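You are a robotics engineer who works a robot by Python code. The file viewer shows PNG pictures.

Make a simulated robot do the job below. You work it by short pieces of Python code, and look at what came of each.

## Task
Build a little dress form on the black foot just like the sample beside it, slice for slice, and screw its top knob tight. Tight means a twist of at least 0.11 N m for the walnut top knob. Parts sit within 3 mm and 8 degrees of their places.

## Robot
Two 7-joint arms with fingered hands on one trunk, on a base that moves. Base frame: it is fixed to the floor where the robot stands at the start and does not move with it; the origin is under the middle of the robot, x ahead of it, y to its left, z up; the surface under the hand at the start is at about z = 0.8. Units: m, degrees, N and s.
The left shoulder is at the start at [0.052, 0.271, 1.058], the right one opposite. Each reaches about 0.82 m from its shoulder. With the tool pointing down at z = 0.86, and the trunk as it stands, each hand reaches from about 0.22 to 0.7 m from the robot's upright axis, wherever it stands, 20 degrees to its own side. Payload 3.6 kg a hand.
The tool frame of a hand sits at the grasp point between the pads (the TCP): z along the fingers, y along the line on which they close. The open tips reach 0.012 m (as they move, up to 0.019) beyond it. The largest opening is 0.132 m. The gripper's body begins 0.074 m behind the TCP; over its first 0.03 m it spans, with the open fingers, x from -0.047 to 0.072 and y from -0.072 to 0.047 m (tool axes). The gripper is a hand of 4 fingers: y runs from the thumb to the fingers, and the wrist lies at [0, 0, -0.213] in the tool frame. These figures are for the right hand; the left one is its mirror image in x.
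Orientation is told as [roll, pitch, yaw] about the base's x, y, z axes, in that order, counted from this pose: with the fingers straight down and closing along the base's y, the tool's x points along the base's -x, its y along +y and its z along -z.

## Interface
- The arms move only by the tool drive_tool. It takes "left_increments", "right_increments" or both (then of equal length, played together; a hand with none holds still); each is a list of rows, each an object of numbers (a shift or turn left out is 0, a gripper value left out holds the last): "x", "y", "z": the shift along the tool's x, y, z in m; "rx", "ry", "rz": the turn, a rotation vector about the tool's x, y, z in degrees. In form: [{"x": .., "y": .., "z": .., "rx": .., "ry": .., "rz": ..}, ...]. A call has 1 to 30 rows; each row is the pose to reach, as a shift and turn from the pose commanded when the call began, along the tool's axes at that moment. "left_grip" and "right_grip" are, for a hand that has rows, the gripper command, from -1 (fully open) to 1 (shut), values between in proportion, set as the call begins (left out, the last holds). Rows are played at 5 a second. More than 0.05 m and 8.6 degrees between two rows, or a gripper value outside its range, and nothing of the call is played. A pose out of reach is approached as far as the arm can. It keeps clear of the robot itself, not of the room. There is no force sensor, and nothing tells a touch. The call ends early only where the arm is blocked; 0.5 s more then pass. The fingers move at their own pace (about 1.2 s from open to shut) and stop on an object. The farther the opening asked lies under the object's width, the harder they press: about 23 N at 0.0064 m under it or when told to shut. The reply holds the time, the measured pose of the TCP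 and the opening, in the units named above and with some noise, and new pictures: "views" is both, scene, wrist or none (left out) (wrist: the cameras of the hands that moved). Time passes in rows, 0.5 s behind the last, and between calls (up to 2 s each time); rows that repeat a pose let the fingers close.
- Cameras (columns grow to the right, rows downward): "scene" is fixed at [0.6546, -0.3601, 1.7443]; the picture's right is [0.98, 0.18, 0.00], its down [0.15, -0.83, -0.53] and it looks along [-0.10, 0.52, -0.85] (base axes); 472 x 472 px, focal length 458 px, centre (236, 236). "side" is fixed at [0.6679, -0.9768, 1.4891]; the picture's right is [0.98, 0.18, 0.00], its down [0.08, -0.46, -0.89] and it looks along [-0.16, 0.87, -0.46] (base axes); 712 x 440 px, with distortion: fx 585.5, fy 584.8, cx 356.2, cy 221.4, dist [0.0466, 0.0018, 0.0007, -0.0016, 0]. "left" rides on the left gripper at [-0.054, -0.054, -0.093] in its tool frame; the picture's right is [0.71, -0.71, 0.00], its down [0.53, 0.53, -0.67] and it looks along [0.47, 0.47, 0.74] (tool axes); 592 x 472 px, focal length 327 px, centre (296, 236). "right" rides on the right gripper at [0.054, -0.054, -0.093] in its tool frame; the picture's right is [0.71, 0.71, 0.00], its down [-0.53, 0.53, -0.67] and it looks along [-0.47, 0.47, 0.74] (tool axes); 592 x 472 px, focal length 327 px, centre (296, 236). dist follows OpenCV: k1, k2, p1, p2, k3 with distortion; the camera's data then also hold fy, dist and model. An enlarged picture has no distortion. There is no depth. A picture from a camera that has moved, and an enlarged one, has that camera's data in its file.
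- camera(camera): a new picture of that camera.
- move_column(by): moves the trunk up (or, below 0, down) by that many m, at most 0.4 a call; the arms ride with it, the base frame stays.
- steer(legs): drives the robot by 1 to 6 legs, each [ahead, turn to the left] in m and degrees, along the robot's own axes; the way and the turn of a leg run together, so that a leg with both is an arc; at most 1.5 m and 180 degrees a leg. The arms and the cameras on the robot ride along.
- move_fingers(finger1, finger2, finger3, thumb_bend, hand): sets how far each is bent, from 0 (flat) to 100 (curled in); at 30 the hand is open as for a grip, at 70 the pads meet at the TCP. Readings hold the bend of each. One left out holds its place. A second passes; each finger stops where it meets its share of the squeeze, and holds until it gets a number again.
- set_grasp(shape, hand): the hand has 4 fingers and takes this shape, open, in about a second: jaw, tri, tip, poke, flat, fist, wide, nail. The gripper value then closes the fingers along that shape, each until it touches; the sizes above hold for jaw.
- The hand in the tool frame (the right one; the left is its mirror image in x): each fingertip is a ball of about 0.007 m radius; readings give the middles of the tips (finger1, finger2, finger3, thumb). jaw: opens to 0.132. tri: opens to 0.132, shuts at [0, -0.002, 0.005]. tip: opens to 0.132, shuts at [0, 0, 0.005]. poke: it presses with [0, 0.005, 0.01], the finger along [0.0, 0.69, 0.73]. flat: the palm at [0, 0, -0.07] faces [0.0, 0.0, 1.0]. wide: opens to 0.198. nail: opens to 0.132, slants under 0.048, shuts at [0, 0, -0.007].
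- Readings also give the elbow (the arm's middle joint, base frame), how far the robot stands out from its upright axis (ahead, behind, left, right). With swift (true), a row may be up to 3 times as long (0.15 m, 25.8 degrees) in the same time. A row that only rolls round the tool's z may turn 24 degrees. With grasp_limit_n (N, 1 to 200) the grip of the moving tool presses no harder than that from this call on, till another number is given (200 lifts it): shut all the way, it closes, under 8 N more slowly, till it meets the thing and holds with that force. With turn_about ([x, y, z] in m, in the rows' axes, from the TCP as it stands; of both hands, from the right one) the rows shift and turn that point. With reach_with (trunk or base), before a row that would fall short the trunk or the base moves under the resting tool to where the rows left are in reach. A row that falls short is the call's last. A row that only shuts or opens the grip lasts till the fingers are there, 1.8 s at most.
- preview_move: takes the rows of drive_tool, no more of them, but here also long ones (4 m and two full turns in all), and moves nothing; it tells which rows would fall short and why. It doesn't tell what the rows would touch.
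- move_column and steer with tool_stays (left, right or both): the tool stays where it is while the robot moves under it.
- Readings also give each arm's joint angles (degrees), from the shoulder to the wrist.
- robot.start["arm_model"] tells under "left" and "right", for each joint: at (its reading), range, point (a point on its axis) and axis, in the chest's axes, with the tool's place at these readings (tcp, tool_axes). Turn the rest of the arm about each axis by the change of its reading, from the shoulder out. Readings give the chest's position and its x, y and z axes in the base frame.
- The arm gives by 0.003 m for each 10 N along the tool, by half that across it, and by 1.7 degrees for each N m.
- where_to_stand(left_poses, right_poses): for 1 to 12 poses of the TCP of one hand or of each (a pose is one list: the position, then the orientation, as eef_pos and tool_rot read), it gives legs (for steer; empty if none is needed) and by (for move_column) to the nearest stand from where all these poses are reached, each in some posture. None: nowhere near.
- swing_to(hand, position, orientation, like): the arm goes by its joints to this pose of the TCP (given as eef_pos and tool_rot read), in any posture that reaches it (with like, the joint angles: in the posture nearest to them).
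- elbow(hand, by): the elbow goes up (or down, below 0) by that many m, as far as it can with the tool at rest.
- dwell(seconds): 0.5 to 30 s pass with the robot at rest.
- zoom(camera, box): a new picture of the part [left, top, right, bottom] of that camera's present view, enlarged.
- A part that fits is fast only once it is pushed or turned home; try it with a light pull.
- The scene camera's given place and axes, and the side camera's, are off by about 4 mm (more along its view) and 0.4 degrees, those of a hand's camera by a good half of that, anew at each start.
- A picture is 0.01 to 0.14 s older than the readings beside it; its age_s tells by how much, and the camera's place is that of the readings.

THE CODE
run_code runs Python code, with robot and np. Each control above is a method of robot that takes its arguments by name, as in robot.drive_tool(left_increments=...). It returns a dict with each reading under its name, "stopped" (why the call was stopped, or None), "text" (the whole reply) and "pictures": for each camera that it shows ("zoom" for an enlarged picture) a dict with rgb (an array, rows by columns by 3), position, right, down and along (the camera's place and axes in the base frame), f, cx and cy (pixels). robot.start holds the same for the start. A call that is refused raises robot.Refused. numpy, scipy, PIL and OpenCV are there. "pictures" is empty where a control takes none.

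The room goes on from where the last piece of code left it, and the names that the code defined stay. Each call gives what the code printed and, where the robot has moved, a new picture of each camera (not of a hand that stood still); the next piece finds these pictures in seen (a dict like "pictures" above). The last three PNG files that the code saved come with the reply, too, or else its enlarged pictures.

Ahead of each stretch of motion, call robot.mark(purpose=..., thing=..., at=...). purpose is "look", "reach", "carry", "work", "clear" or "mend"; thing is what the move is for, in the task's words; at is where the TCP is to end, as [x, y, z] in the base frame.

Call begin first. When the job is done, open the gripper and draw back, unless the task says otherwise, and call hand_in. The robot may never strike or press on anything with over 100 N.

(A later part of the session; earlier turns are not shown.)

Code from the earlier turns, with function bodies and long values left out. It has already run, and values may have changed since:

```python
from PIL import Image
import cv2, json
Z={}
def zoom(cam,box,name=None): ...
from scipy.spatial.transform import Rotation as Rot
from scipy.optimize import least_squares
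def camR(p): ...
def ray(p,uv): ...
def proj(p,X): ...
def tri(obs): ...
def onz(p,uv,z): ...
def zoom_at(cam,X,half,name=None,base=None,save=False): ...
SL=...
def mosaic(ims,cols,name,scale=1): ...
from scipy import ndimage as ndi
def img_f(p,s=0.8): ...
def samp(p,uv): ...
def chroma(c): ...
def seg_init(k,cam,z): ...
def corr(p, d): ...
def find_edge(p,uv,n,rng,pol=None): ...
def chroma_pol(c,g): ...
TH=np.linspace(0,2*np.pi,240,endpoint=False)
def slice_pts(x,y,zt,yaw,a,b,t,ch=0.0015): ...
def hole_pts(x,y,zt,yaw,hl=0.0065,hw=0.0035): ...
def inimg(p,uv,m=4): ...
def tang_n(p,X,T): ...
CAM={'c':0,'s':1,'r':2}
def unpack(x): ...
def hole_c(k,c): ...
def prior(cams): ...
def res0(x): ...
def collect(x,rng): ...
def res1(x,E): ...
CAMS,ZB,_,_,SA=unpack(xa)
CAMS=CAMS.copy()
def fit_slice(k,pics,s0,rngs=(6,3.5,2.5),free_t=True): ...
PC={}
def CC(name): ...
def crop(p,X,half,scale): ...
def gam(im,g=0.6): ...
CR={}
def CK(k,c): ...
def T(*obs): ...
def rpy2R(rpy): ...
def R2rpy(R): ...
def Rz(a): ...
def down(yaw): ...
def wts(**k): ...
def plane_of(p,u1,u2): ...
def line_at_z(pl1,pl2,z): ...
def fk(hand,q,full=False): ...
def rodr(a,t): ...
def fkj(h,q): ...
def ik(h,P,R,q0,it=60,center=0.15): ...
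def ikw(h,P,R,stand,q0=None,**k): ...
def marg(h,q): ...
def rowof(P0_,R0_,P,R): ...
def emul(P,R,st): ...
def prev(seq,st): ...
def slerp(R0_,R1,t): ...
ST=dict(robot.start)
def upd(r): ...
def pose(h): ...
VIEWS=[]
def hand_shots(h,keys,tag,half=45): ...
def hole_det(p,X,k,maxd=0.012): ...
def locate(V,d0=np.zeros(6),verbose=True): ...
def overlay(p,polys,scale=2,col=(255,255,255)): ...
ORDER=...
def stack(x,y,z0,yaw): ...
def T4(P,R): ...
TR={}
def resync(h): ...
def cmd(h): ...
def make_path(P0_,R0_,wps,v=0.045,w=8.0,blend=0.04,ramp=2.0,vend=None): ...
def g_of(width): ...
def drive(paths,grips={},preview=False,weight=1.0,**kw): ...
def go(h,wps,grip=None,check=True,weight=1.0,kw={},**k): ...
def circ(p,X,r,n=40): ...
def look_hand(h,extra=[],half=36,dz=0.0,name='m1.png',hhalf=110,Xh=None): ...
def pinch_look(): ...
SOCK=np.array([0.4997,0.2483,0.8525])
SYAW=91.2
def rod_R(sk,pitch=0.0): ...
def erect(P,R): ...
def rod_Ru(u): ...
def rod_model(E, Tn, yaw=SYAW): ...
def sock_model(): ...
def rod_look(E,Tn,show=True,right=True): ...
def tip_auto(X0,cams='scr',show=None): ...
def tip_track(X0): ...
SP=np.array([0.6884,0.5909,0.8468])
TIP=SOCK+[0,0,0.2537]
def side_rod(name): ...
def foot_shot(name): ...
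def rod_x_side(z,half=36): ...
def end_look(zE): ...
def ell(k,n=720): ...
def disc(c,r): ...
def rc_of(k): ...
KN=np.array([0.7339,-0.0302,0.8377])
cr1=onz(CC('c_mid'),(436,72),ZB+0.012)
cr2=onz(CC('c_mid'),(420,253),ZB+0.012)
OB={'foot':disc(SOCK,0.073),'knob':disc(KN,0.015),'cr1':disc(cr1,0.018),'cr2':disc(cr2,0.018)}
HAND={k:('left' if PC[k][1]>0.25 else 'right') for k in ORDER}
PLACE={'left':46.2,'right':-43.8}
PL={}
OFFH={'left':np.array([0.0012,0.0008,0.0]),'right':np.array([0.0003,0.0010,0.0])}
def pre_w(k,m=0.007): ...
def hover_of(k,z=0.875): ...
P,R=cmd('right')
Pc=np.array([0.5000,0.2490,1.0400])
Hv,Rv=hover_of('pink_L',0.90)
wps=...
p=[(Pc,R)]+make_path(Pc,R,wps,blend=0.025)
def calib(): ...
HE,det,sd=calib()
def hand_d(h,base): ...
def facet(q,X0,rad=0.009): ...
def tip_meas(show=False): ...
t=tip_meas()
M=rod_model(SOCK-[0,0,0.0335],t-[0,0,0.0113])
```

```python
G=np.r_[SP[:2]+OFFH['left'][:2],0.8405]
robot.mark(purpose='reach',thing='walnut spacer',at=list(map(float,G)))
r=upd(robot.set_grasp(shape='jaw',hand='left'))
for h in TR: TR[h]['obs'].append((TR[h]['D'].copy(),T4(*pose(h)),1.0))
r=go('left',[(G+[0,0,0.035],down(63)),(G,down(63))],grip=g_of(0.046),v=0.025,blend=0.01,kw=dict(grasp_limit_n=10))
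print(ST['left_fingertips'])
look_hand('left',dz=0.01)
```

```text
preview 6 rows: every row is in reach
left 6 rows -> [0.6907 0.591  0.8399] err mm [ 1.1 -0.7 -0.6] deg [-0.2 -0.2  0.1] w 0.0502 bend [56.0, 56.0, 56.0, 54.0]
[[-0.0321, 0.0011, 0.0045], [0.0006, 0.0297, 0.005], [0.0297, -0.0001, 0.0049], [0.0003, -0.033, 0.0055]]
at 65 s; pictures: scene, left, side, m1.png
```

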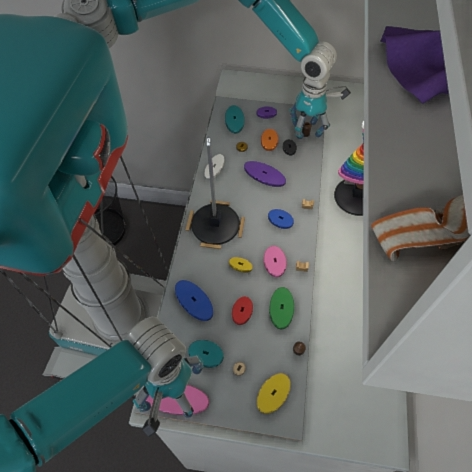

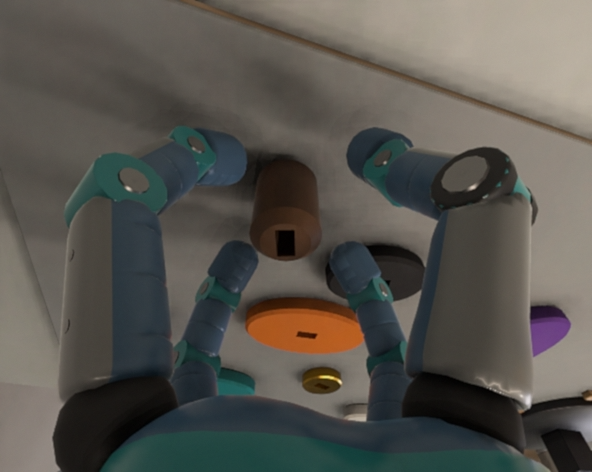

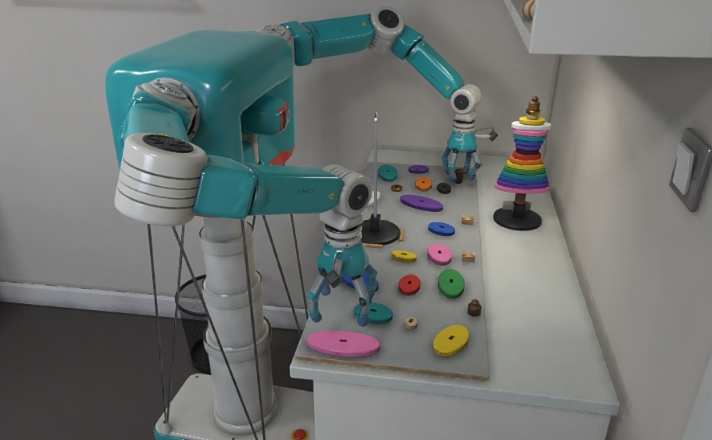

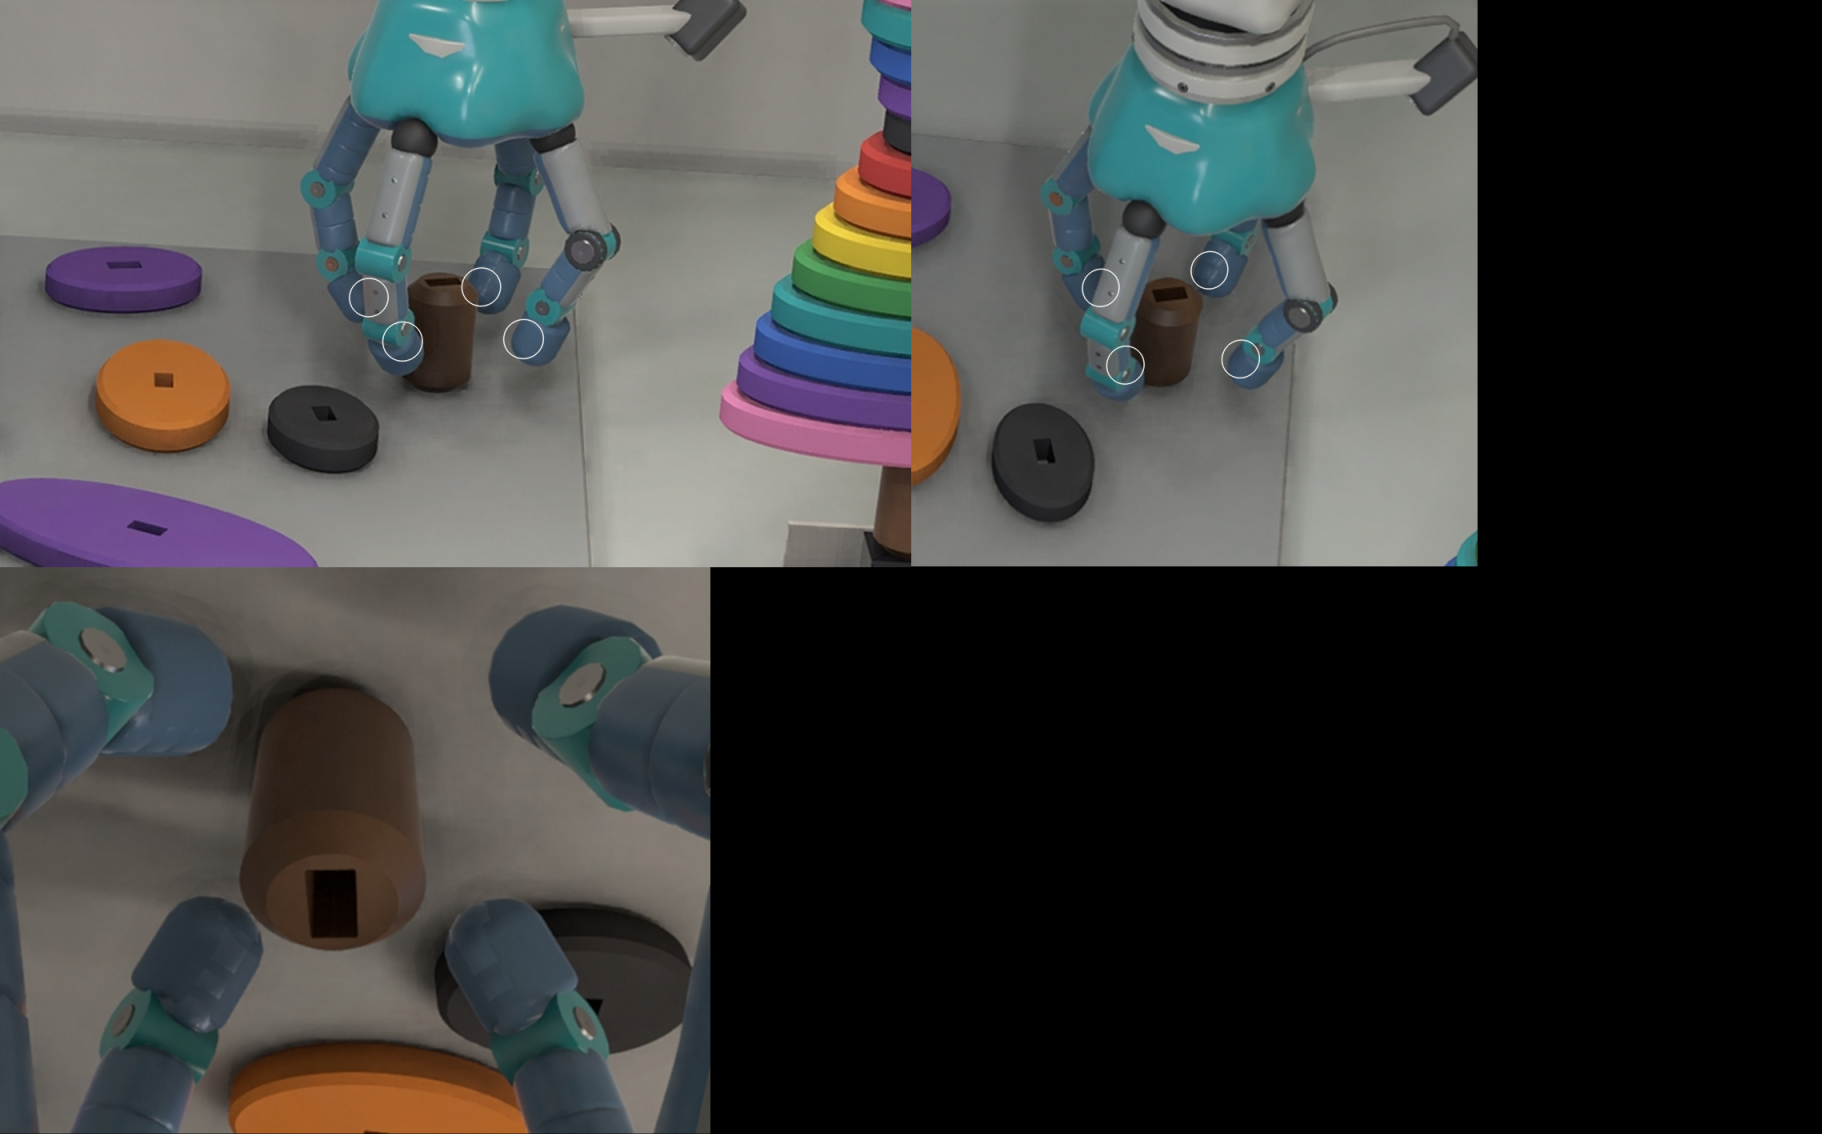

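```python
def cam_pose(h,keys,d0,tag,half=70):
    hand_shots(h,keys,tag,half=half);V=VIEWS[-1];locate(V,d0);return V
V=cam_pose('left',SL,np.r_[0,-0.003,-0.005,0,0,0],'l_sp2');print(V['used'])
P,R=cmd('left');P1=P+[-0.0017,0.0028,0]
r=drive({'left':[(P1,R)]*5},{'left':1.0},weight=0.7,grasp_limit_n=10);print(ST['left_fingertips'])
look_hand('left',dz=0.01)
```

```text
l_sp2 2 [ 0.3 -2.  -3.9] [-0.16  0.35  0.18] rms 0.32 sd [0.56 0.61 0.56]
['orange', 'brass']
left 5 rows -> [0.6891 0.5931 0.8402] err mm [ 0.9 -1.2 -0.2] deg [-0.2 -0.2  0.1] w 0.0218 bend [63.0, 64.0, 64.0, 63.0]
[[-0.0178, 0.0002, 0.005], [0.0003, 0.0164, 0.0062], [0.0172, 0.0001, 0.0054], [-0.0001, -0.0191, 0.0045]]
at 66 s; pictures: scene, left, side, m1.png
```

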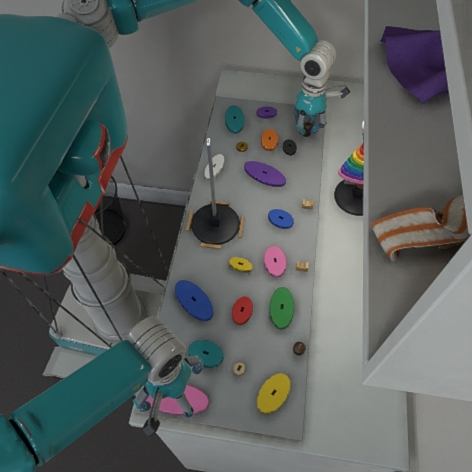

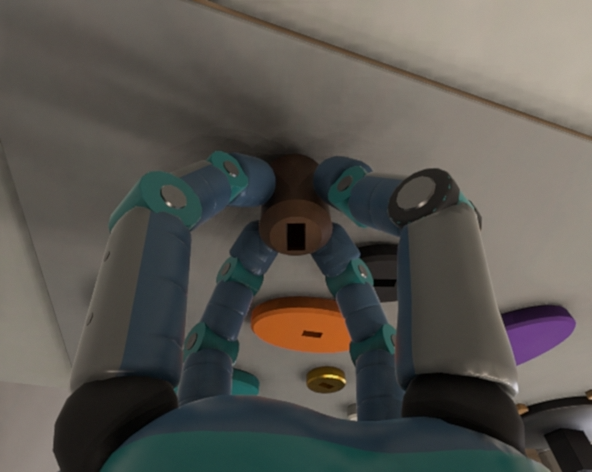

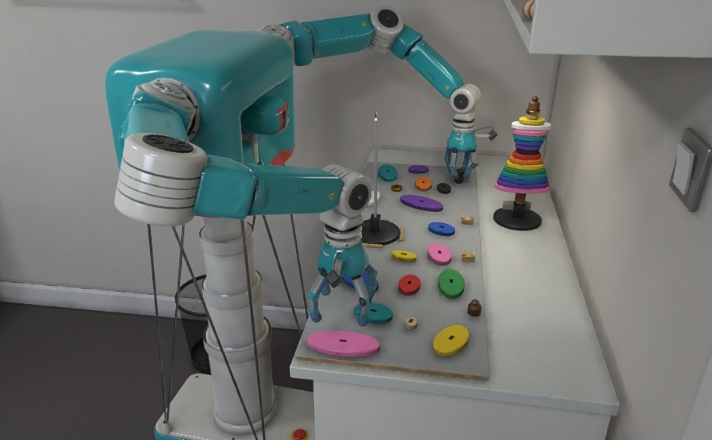

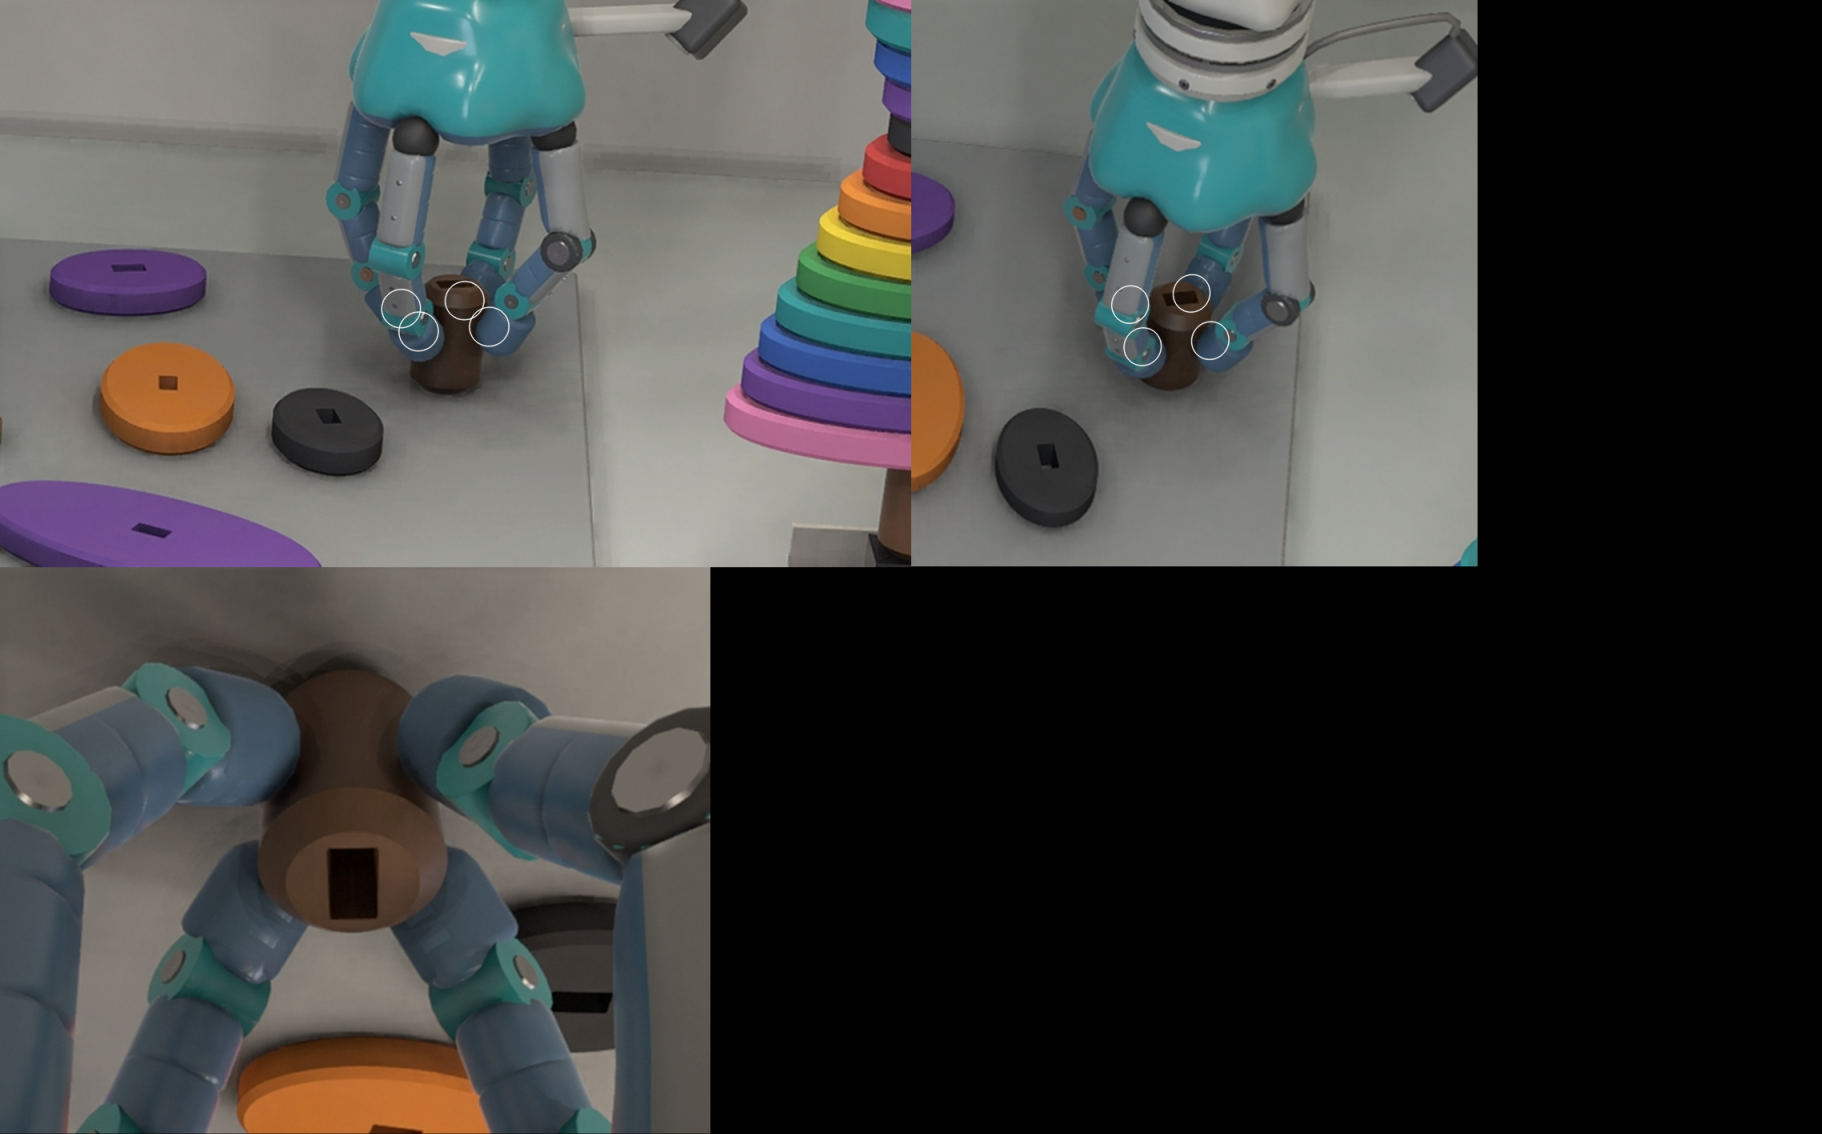

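```python
tipm=tip_meas()
def carry_path(h,Hv,Rv,lift=0.06):
    P,R=cmd(h);d=Hv-P;dh=np.r_[d[:2],0];L=np.linalg.norm(dh)
    w1=P+[0,0,lift];w2=Hv-dh/L*min(0.09,0.6*L)+[0,0,0.006]
    return make_path(P,R,[(w1,R),(w2,slerp(R,Rv,0.9)),(Hv,Rv)],blend=0.035,ramp=2.5)
Hv=np.r_[tipm[:2]+[0.001,0.001],1.1515];Rv=down(136.2)
p=carry_path('left',Hv,Rv);print(np.array([a for a,b in p]))
if 'every row' in drive({'left':p},preview=True):
    robot.mark(purpose='carry',thing='walnut spacer onto the rod',at=list(map(float,Hv-[0,0,0.1])))
    r=drive({'left':p});print(ST['left_joint angles'])
    X=tipm+[0,0,0.025]
    zoom_at('side',X,36,'s_h');zoom_at('scene',X,39,'c_h');b=robot.camera(camera='left')['pictures']['left'];Z['h_h']=zoom_at('left',X,110,base=b)
    CR['a']=crop(CC('s_h'),X,120,3);CR['b']=crop(CC('c_h'),X,120,3)
    mosaic([CR['a']['rgb'],CR['b']['rgb'],Z['h_h']['rgb']],2,'m1.png')
```

```text
tip off [-3.06  0.43  0.  ] tri [-2.97  0.79 -0.41] [0.0, 0.0] areas [27, 22]
[[0.6884 0.5941 0.849 ]
 [0.6881 0.5936 0.8749]
 [0.6805 0.58   0.9123]
 [0.665  0.5519 0.9412]
 [0.649  0.5231 0.9691]
 [0.633  0.4942 0.9971]
 [0.617  0.4653 1.025 ]
 [0.6011 0.4365 1.0529]
 [0.5851 0.4076 1.0809]
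 [0.5691 0.3787 1.1088]
 [0.5531 0.3499 1.1367]
 [0.5342 0.3158 1.1543]
 [0.5144 0.2799 1.1538]
 [0.5018 0.2573 1.1521]
 [0.4976 0.2497 1.1515]]
preview 15 rows: every row is in reach
left 15 rows -> [0.496  0.2487 1.1514] err mm [-1.6 -1.  -0.1] deg [-0.1 -0.  -0.1] w 0.022 bend [64.0, 65.0, 64.0, 62.0]
[141.2, 48.7, -109.2, 111.4, -41.9, 68.9, 118.6]
at 70 s; pictures: scene, left, side, m1.png
```

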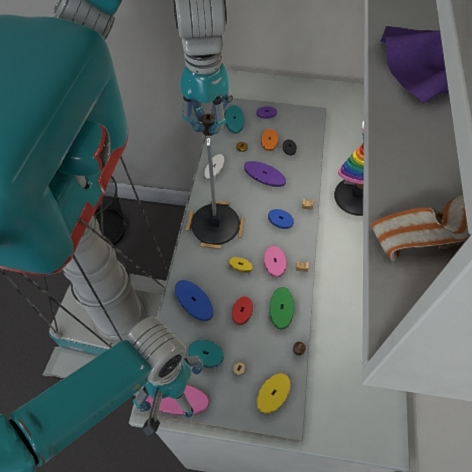

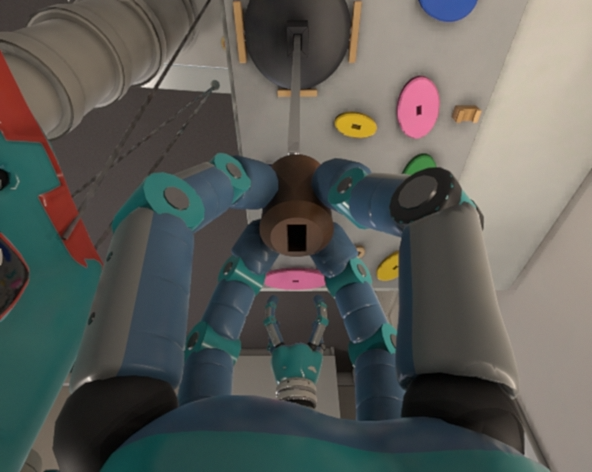

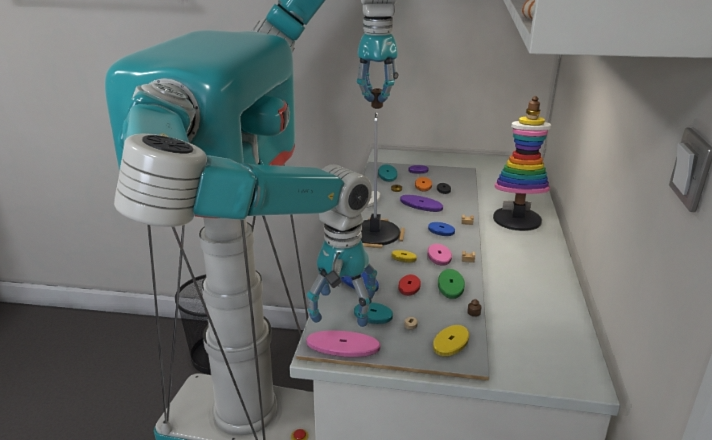

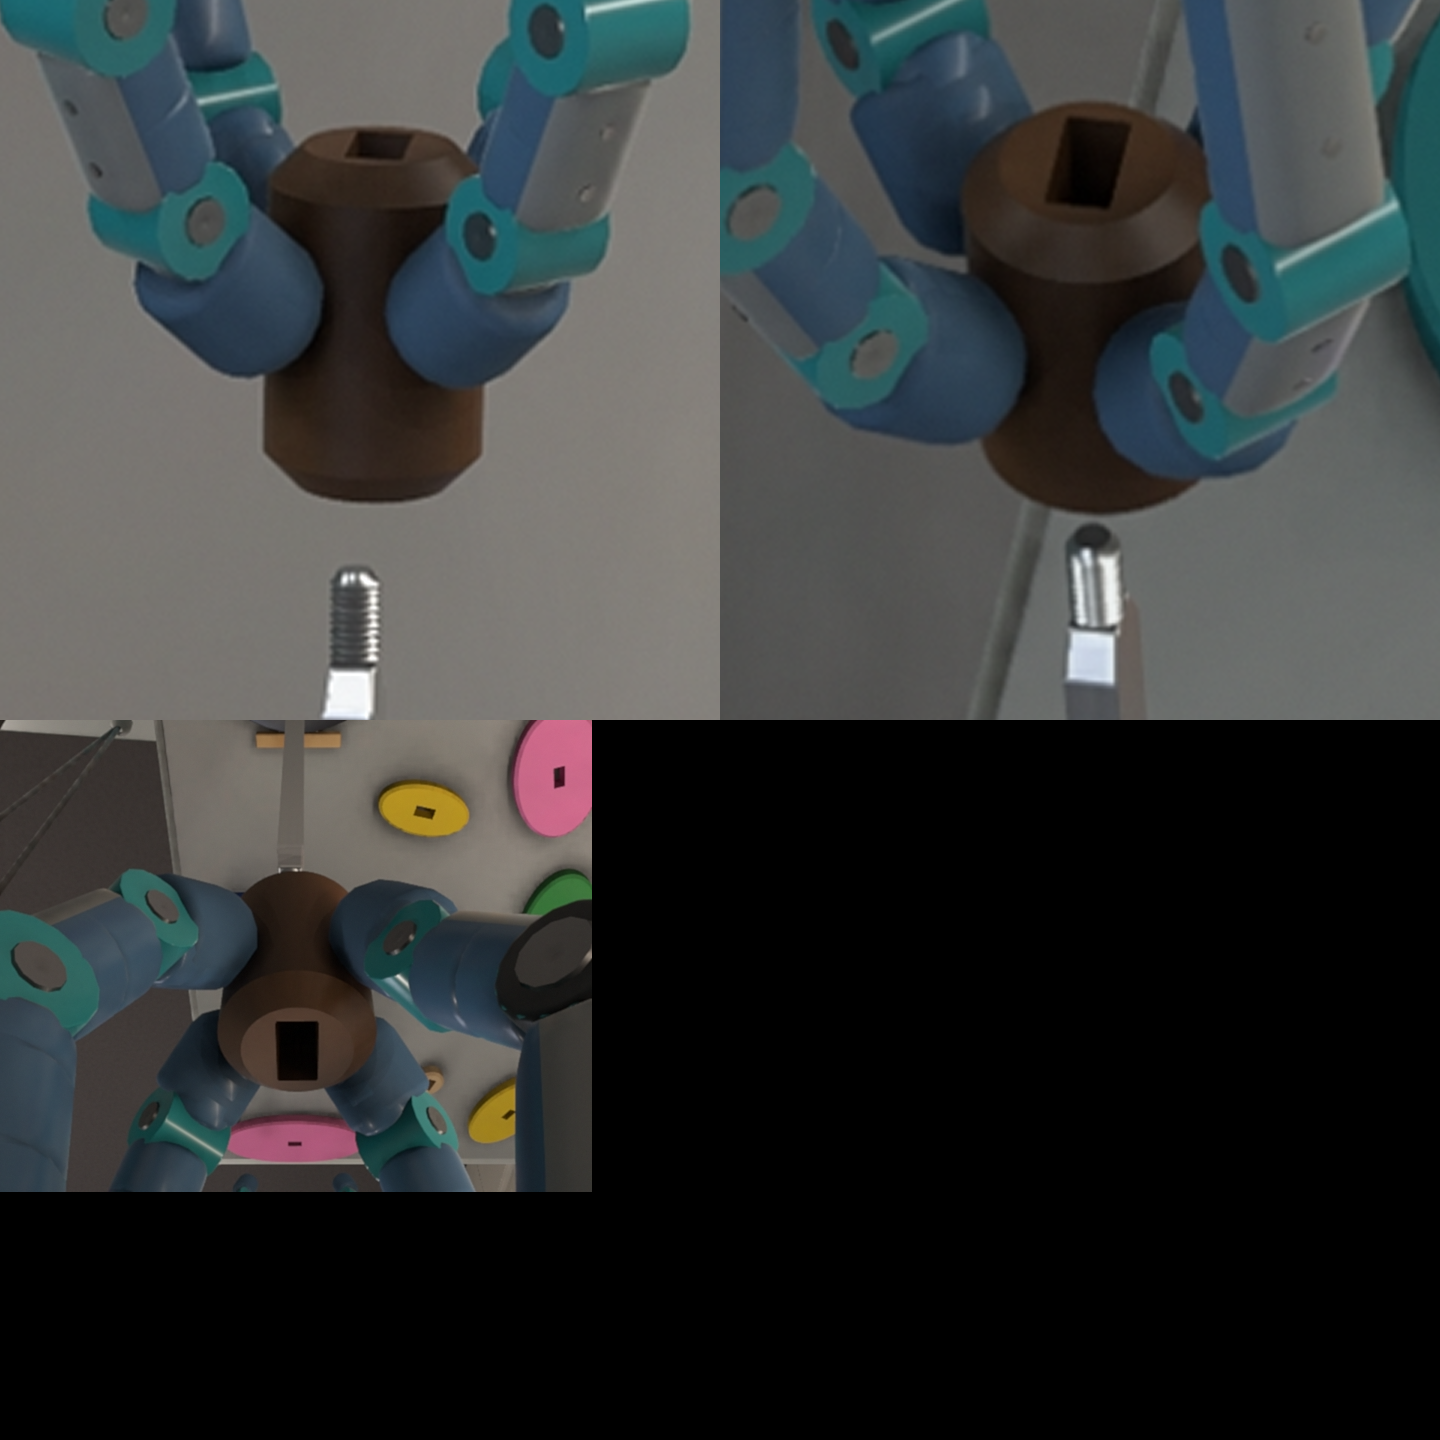

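```python
def rings_of(k):
    # local frame: origin at the middle of the top face, x along the slot, z up
    if k=='spacer': a=b=0.0121;t=0.040;c=0.004
    elif k=='neck': a=b=0.0123;t=0.012;c=0.0015
    else: a,b=PC[k][4:6];t=0.009 if k=='brass' else 0.012;c=0.0015
    return np.concatenate([np.stack([(a-d)*np.cos(TH),(b-d)*np.sin(TH),np.full_like(TH,z)],-1) for d,z in((c,0),(0,-c),(0,c-t),(c,-t))]),t
HL,HT=hole_pts(0,0,0,0,0.0064,0.0034)
def finger_balls(h,dmap):
    P,R=pose(h);out=[]
    for t in np.array(ST[h+'_fingertips']):
        d=np.r_[t[:2]/np.linalg.norm(t[:2]),0];r=np.linalg.norm(t[:2])
        pts=[t+0.002*d+[0,0,0.002],d*(r+0.016)+[0,0,t[2]-0.013],d*(0.5*r+0.037)+[0,0,-0.036],d*0.037+[0,0,-0.075]]
        for a,b in zip(pts[:-1],pts[1:]):
            for f in np.linspace(0,1,6): out.append(a+(b-a)*f)
    return P+dmap+np.array(out)@R.T
def occluded(q,X,B,rad=0.0115):
    o=np.array(q['position']);d=X-o;L=np.linalg.norm(d,axis=1);d=d/L[:,None];w=B-o
    t=d@w.T;perp=np.sqrt(np.maximum((w**2).sum(1)[None]-t**2,0))
    return ((perp<rad)&(t<L[:,None]+0.004)).any(1)
ND2=np.stack([np.cos(np.linspace(0,2*np.pi,96,endpoint=False)),np.sin(np.linspace(0,2*np.pi,96,endpoint=False))],-1)
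def obj_edges(k,q,Pm,Rm,B,rng_mm,hole=True):
    Lr,t=rings_of(k);X=Pm+Lr@Rm.T;uv=proj(q,X);s=q['f']/np.linalg.norm(Pm-q['position'])
    hull=cv2.convexHull(uv.astype(np.float32),returnPoints=False)[:,0];cen=uv.mean(0)
    A=hull;Bn=np.roll(hull,-1);seg=np.linalg.norm(uv[Bn]-uv[A],axis=1);cum=np.r_[0,np.cumsum(seg)]
    ss=np.linspace(0,cum[-1],110,endpoint=False);i=np.searchsorted(cum,ss,side='right')-1;f=(ss-cum[i])/seg[i]
    Lp=Lr[A[i]]*(1-f[:,None])+Lr[Bn[i]]*f[:,None];u=proj(q,Pm+Lp@Rm.T);tg=uv[Bn[i]]-uv[A[i]];tg/=np.linalg.norm(tg,axis=1)[:,None]
    n=np.stack([tg[:,1],-tg[:,0]],-1);n*=np.sign(((u-cen)*n).sum(1))[:,None]
    rng=max(2.0,rng_mm*1e-3*s)
    ok=inimg(q,u,rng+3)&~occluded(q,Pm+Lp@Rm.T,B)
    if ok.sum():
        e,w=find_edge(q,u[ok],n[ok],rng,None if k in('white','black','neck','spacer','brass') else chroma_pol)
        good=w>max(1.2,0.3*np.median(w));Lp,n,e=Lp[ok][good],n[ok][good],e[good]
    else: Lp,n,e=np.zeros((0,3)),np.zeros((0,2)),np.zeros((0,2))
    wt=np.full(len(Lp),0.6)
    if hole:
        Xh=Pm+HL@Rm.T;uh,nh=tang_n(q,Xh,HT@Rm.T);ok=inimg(q,uh,8)&~occluded(q,Xh,B,0.010)
        if ok.sum():
            cen=proj(q,Pm);nh*=np.sign(((uh-cen)*nh).sum(1))[:,None];lim=np.abs(((uh-cen)*nh).sum(1)).min()
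            eh,w=find_edge(q,uh[ok],nh[ok],max(2.0,min(rng,0.8*lim)),lambda c,g:np.maximum(g.sum(-1),0)/1.7)
            Lp=np.r_[Lp,HL[ok]];n=np.r_[n,nh[ok]];e=np.r_[e,eh];wt=np.r_[wt,np.ones(ok.sum())]
    return Lp,e,n,wt,s
def fit_obj(k,pics,Pm,Rm,B,rngs=(2.5,1.5,0.8,0.6),prior=(0.003,0.003,0.003,0.03,0.03,0.05),extra=None):
    P0_,R0_=Pm.copy(),Rm.copy();x=np.zeros(6)
    def ps(x): return P0_+x[:3],Rot.from_rotvec(x[3:]).as_matrix()@R0_
    for rng in rngs:
        E=[(q,)+obj_edges(k,q,*ps(x),B,rng) for q in pics]
        def f(x):
            P_,R_=ps(x);r=[x/np.array(prior)]
            for q,Lp,e,n,wt,s in E: r.append(((proj(q,P_+Lp@R_.T)-e)*n).sum(1)*wt/max(1.0,s*0.0002))
            return np.concatenate(r)
        o=least_squares(f,x,loss='cauchy',f_scale=max(0.7,rng),x_scale=1e-3);x=o.x
    r=o.fun[6:];C=np.linalg.inv(o.jac.T@o.jac)
    return *ps(x),dict(n=[len(e[1]) for e in E],inl=round(float((np.abs(r)<1).mean()),2),sd=(np.sqrt(np.diag(C))[:3]*1000).round(2),E=E)
def draw_obj(q,k,Pm,Rm,scale=1,E=None,tip=None):
    Lr,t=rings_of(k);X=Pm+Lr@Rm.T
    H=np.array([[.0064,.0034,0],[.0064,-.0034,0],[-.0064,-.0034,0],[-.0064,.0034,0]])
    polys=[X[240:480],X[480:720],Pm+H@Rm.T]
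    if tip is not None: polys.append(tip+0.0027*np.stack([np.cos(TH),np.sin(TH),0*TH],-1))
    q2=dict(q);q2['rgb']=gam(q['rgb'],0.8)
    return overlay(q2,polys,scale,(0,255,0))
def report(k,Pm,Rm,tip):
    t=rings_of(k)[1];bot=Pm-Rm[:,2]*t;yaw=np.degrees(np.arctan2(Rm[1,0],Rm[0,0]))
    print(k,'bottom-tip mm',((bot-tip)*1000).round(2),'yaw',round(yaw,1),'tilt',np.degrees(Rm[:2,2]).round(1));return bot
cs=[tri([(CR['a'],u1),(CR['b'],(u2[0]-720,u2[1]))])[0] for u1,u2 in(((358,131),(1066,119)),((416,133),(1132,121)),((404,160),(1109,208)),((346,156),(1045,203)))]
Pm=np.mean(cs,0);print(Pm,pose('left')[0])
B=finger_balls('left',Pm-[0,0,0.0069]-pose('left')[0])
pics=[CC('s_h'),CC('c_h')]
Pm,Rm,inf=fit_obj('spacer',pics,Pm,Rz(SYAW),B);print({k:v for k,v in inf.items() if k!='E'})
tipm=tip_meas();bot=report('spacer',Pm,Rm,tipm)
mosaic([draw_obj(CR[n],'spacer',Pm,Rm,tip=tipm) for n in'ab'],2,'m1.png')
```

```text
[0.4982 0.2512 1.1561] [0.496  0.2487 1.1514]
{'n': [72, 60], 'inl': 0.92, 'sd': array([0.12, 0.32, 0.18])}
tip off [-3.06  0.43  0.  ] tri [-2.97  0.79 -0.41] [0.0, 0.0] areas [27, 22]
spacer bottom-tip mm [1.03 1.2  9.84] yaw 91.2 tilt [0.7 2.3]
at 70 s; pictures: m1.png
```

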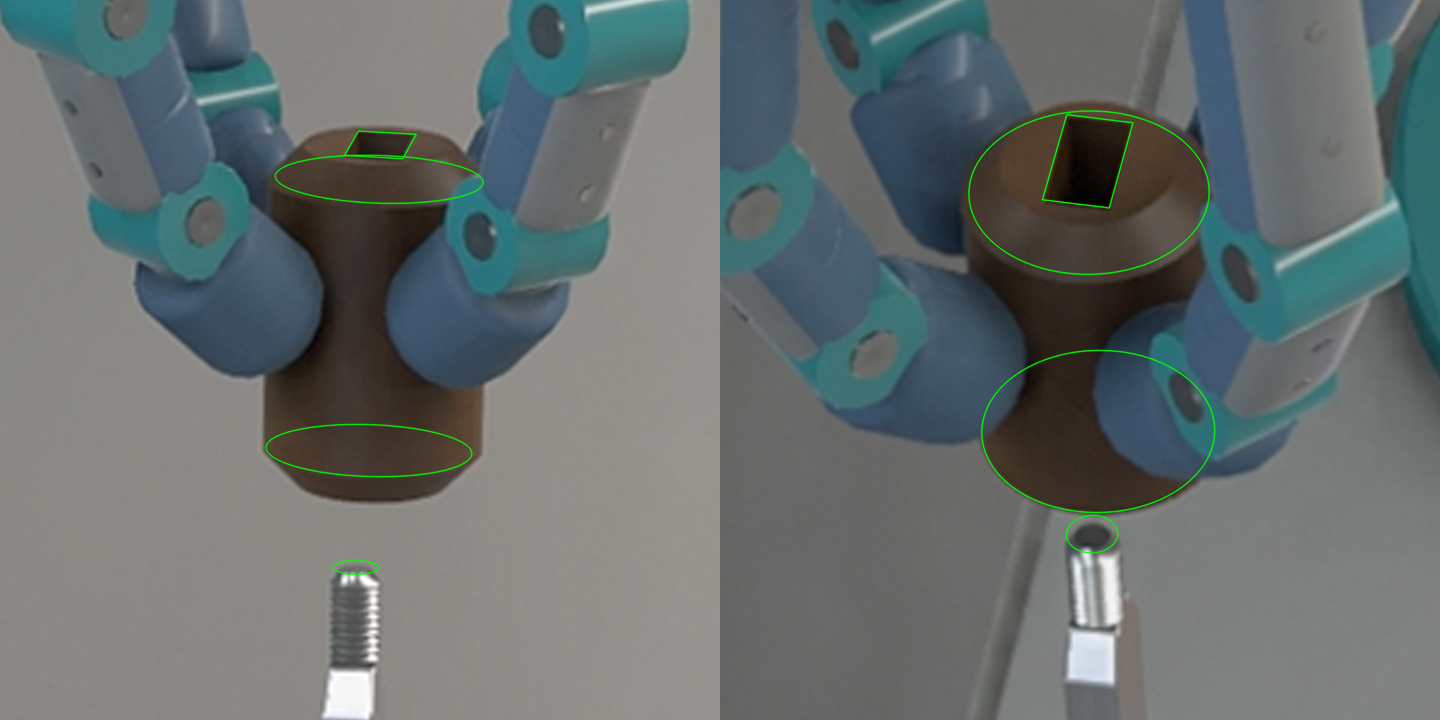

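```python
_ro=rings_of
RAD={'spacer':0.0128,'neck':0.0123}
def rings_of(k):
    if k=='spacer': a=b=RAD[k];t=0.040;c=0.004
    elif k=='neck': a=b=RAD[k];t=0.012;c=0.0015
    else: a,b=PC[k][4:6];t=0.009 if k=='brass' else 0.012;c=0.0015
    return np.concatenate([np.stack([(a-d)*np.cos(TH),(b-d)*np.sin(TH),np.full_like(TH,z)],-1) for d,z in((c,0),(0,-c),(0,c-t),(c,-t))]),t
TIP=SOCK+[0,0,0.2533];tipm=tip_meas()
Pm,Rm,inf=fit_obj('spacer',pics,np.mean(cs,0),Rz(SYAW),B,rngs=(1.5,0.8,0.6));print({k:v for k,v in inf.items() if k!='E'});bot=report('spacer',Pm,Rm,tipm)
mosaic([draw_obj(CR[n],'spacer',Pm,Rm,tip=tipm) for n in'ab'],2,'m2.png')
def aligned(h,k,Pm,Rm,tip,gain=1.0):
    # commanded pose that puts the part's lower face on the tip, square to the rod
    P,R=cmd(h);Pr,_=pose(h);t=rings_of(k)[1];bot=Pm-Rm[:,2]*t
    ax=tip-(SOCK-[0,0,0.02]);ax/=np.linalg.norm(ax);x=Rz(SYAW)@[1,0,0];x-=ax*(x@ax);x/=np.linalg.norm(x);Rt=np.array([x,np.cross(ax,x),ax]).T
    if Rm[:,0]@x<0: Rm=Rm@np.diag([-1,-1,1.])
    Rc=Rot.from_rotvec(gain*Rot.from_matrix(Rt@Rm.T).as_rotvec()).as_matrix()
    arm=R@[0,0,0.0333 if k=='spacer' else 0.014]   # TCP -> lower face
    return P+(tip-bot)+arm-Rc@arm,Rc@R,ax,(bot-tip)[2]
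Pa,Ra,ax,gap=aligned('left','spacer',Pm,Rm,tipm);print(Pa-cmd('left')[0],gap,R2rpy(Ra))
if inf['inl']>0.8:
    r=drive({'left':[(Pa+ax*z,Ra) for z in(0.007,0.004,0.001,-0.002,-0.005,-0.008)]},weight=0.3)
    X=tipm+[0,0,0.01];zoom_at('side',X,36,'s_h');zoom_at('scene',X,39,'c_h')
    mosaic([crop(CC('s_h'),X,120,3)['rgb'],crop(CC('c_h'),X,120,3)['rgb']],2,'m1.png')
```

```text
tip off [-3.21  0.87  0.  ] tri [-2.99  0.89 -0.07] [0.1, 0.1] areas [28, 23]
{'n': [74, 63], 'inl': 1.0, 'sd': array([0.1 , 0.22, 0.13])}
spacer bottom-tip mm [ 1.53  1.63 10.23] yaw 91.0 tilt [0.2 0.7]
[-0.002  -0.0019 -0.0102] 0.01023074770905108 [ -0.9481   0.3119 136.3985]
left 6 rows -> [0.4935 0.2476 1.1335] err mm [-1.   0.4  0.2] deg [0.  0.1 0.1] w 0.0221 bend [64.0, 65.0, 64.0, 62.0]
at 71 s; pictures: scene, left, side, m2.png, m1.png
```

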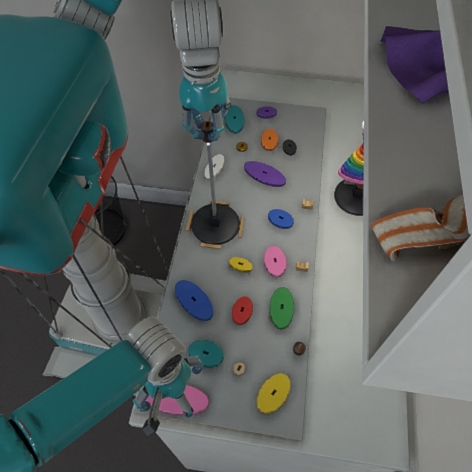

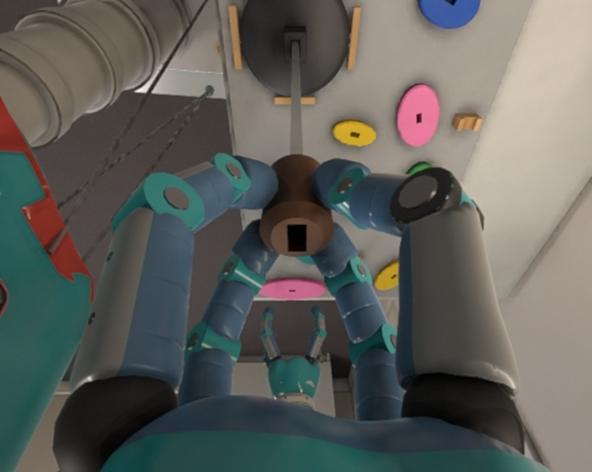

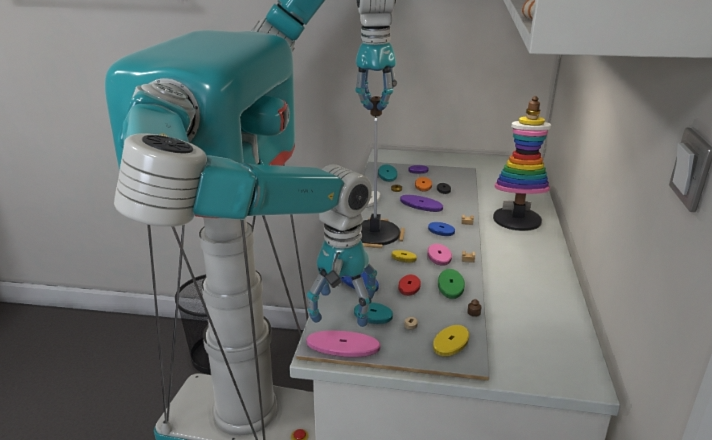

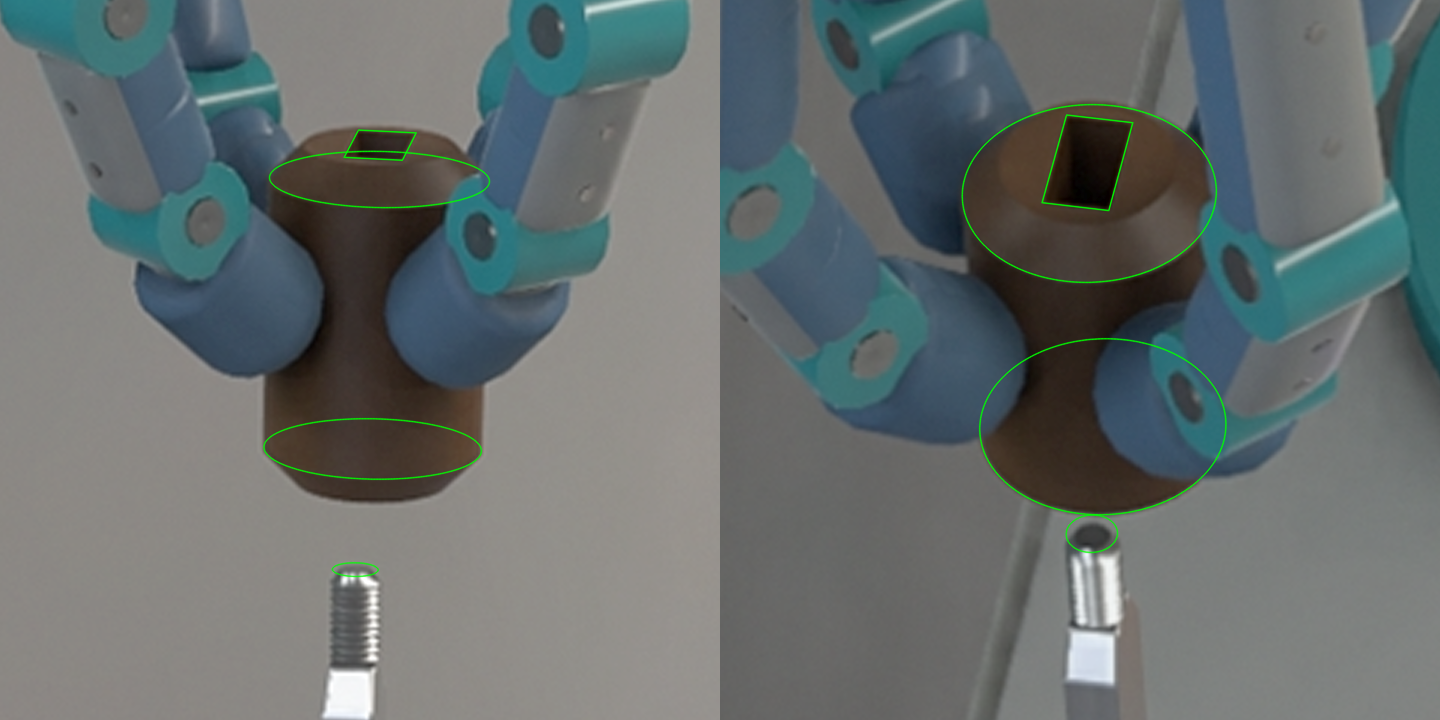

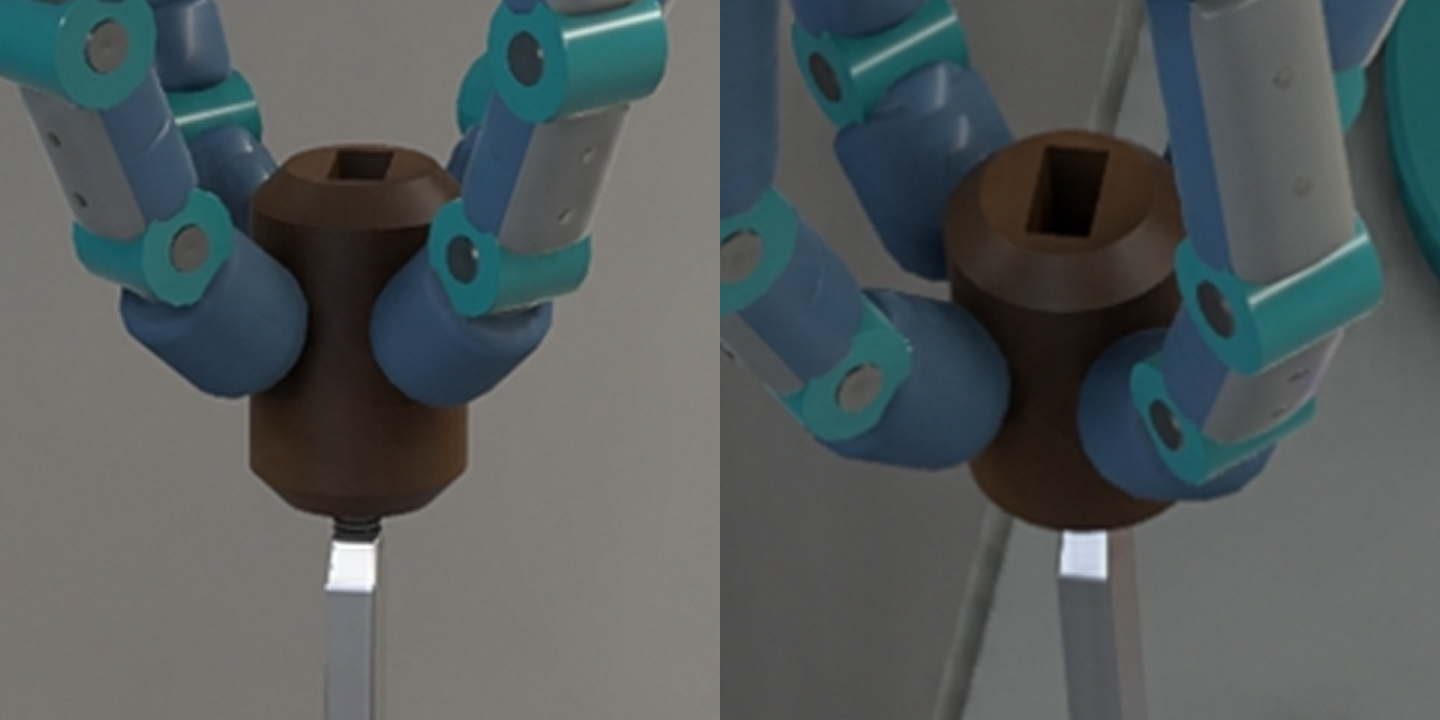

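```python
ZREL={'left':1.048,'right':1.046}
def slide_path(h,tip,zrel,first=0.005):
    P,R=cmd(h);yaw=R2rpy(R)[2];lean=(tip-TIP)[:2]
    end=np.r_[P[:2]-lean*0.95,zrel];L=P[2]-zrel
    zs=[];z=0;st=first
    while z<L-1e-6:
        z=min(L,z+min(st,max(0.006,(L-z)*0.6)));zs.append(z);st=min(0.02,st+(0.001 if z<0.012 else 0.005))
    return [(P+(end-P)*z/L,R) for z in zs]
p=slide_path('left',tipm,ZREL['left']);print(np.array([a for a,b in p]))
r=drive({'left':p},weight=0.3);print(ST['left_fingertips'])
X=TIP-[0,0,0.04];zoom_at('side',X,36,'s_h');Image.fromarray(Z['s_h']['rgb']).save('m1.png')
```

```text
[[0.4945 0.2472 1.1283]
 [0.4947 0.2471 1.1223]
 [0.495  0.2471 1.1153]
 [0.4954 0.247  1.1033]
 [0.496  0.2468 1.0863]
 [0.4967 0.2466 1.0663]
 [0.4971 0.2465 1.0553]
 [0.4973 0.2464 1.0493]
 [0.4974 0.2464 1.048 ]]
left 9 rows -> [0.4982 0.2468 1.0477] err mm [ 0.8  0.4 -0.3] deg [0.  0.1 0.1] w 0.0225 bend [64.0, 65.0, 64.0, 62.0]
[[-0.0169, 0.0002, 0.0048], [0.0005, 0.015, 0.0053], [0.0158, 0.0003, 0.0052], [-0.0001, -0.0191, 0.0045]]
at 74 s; pictures: scene, left, side, m1.png
```

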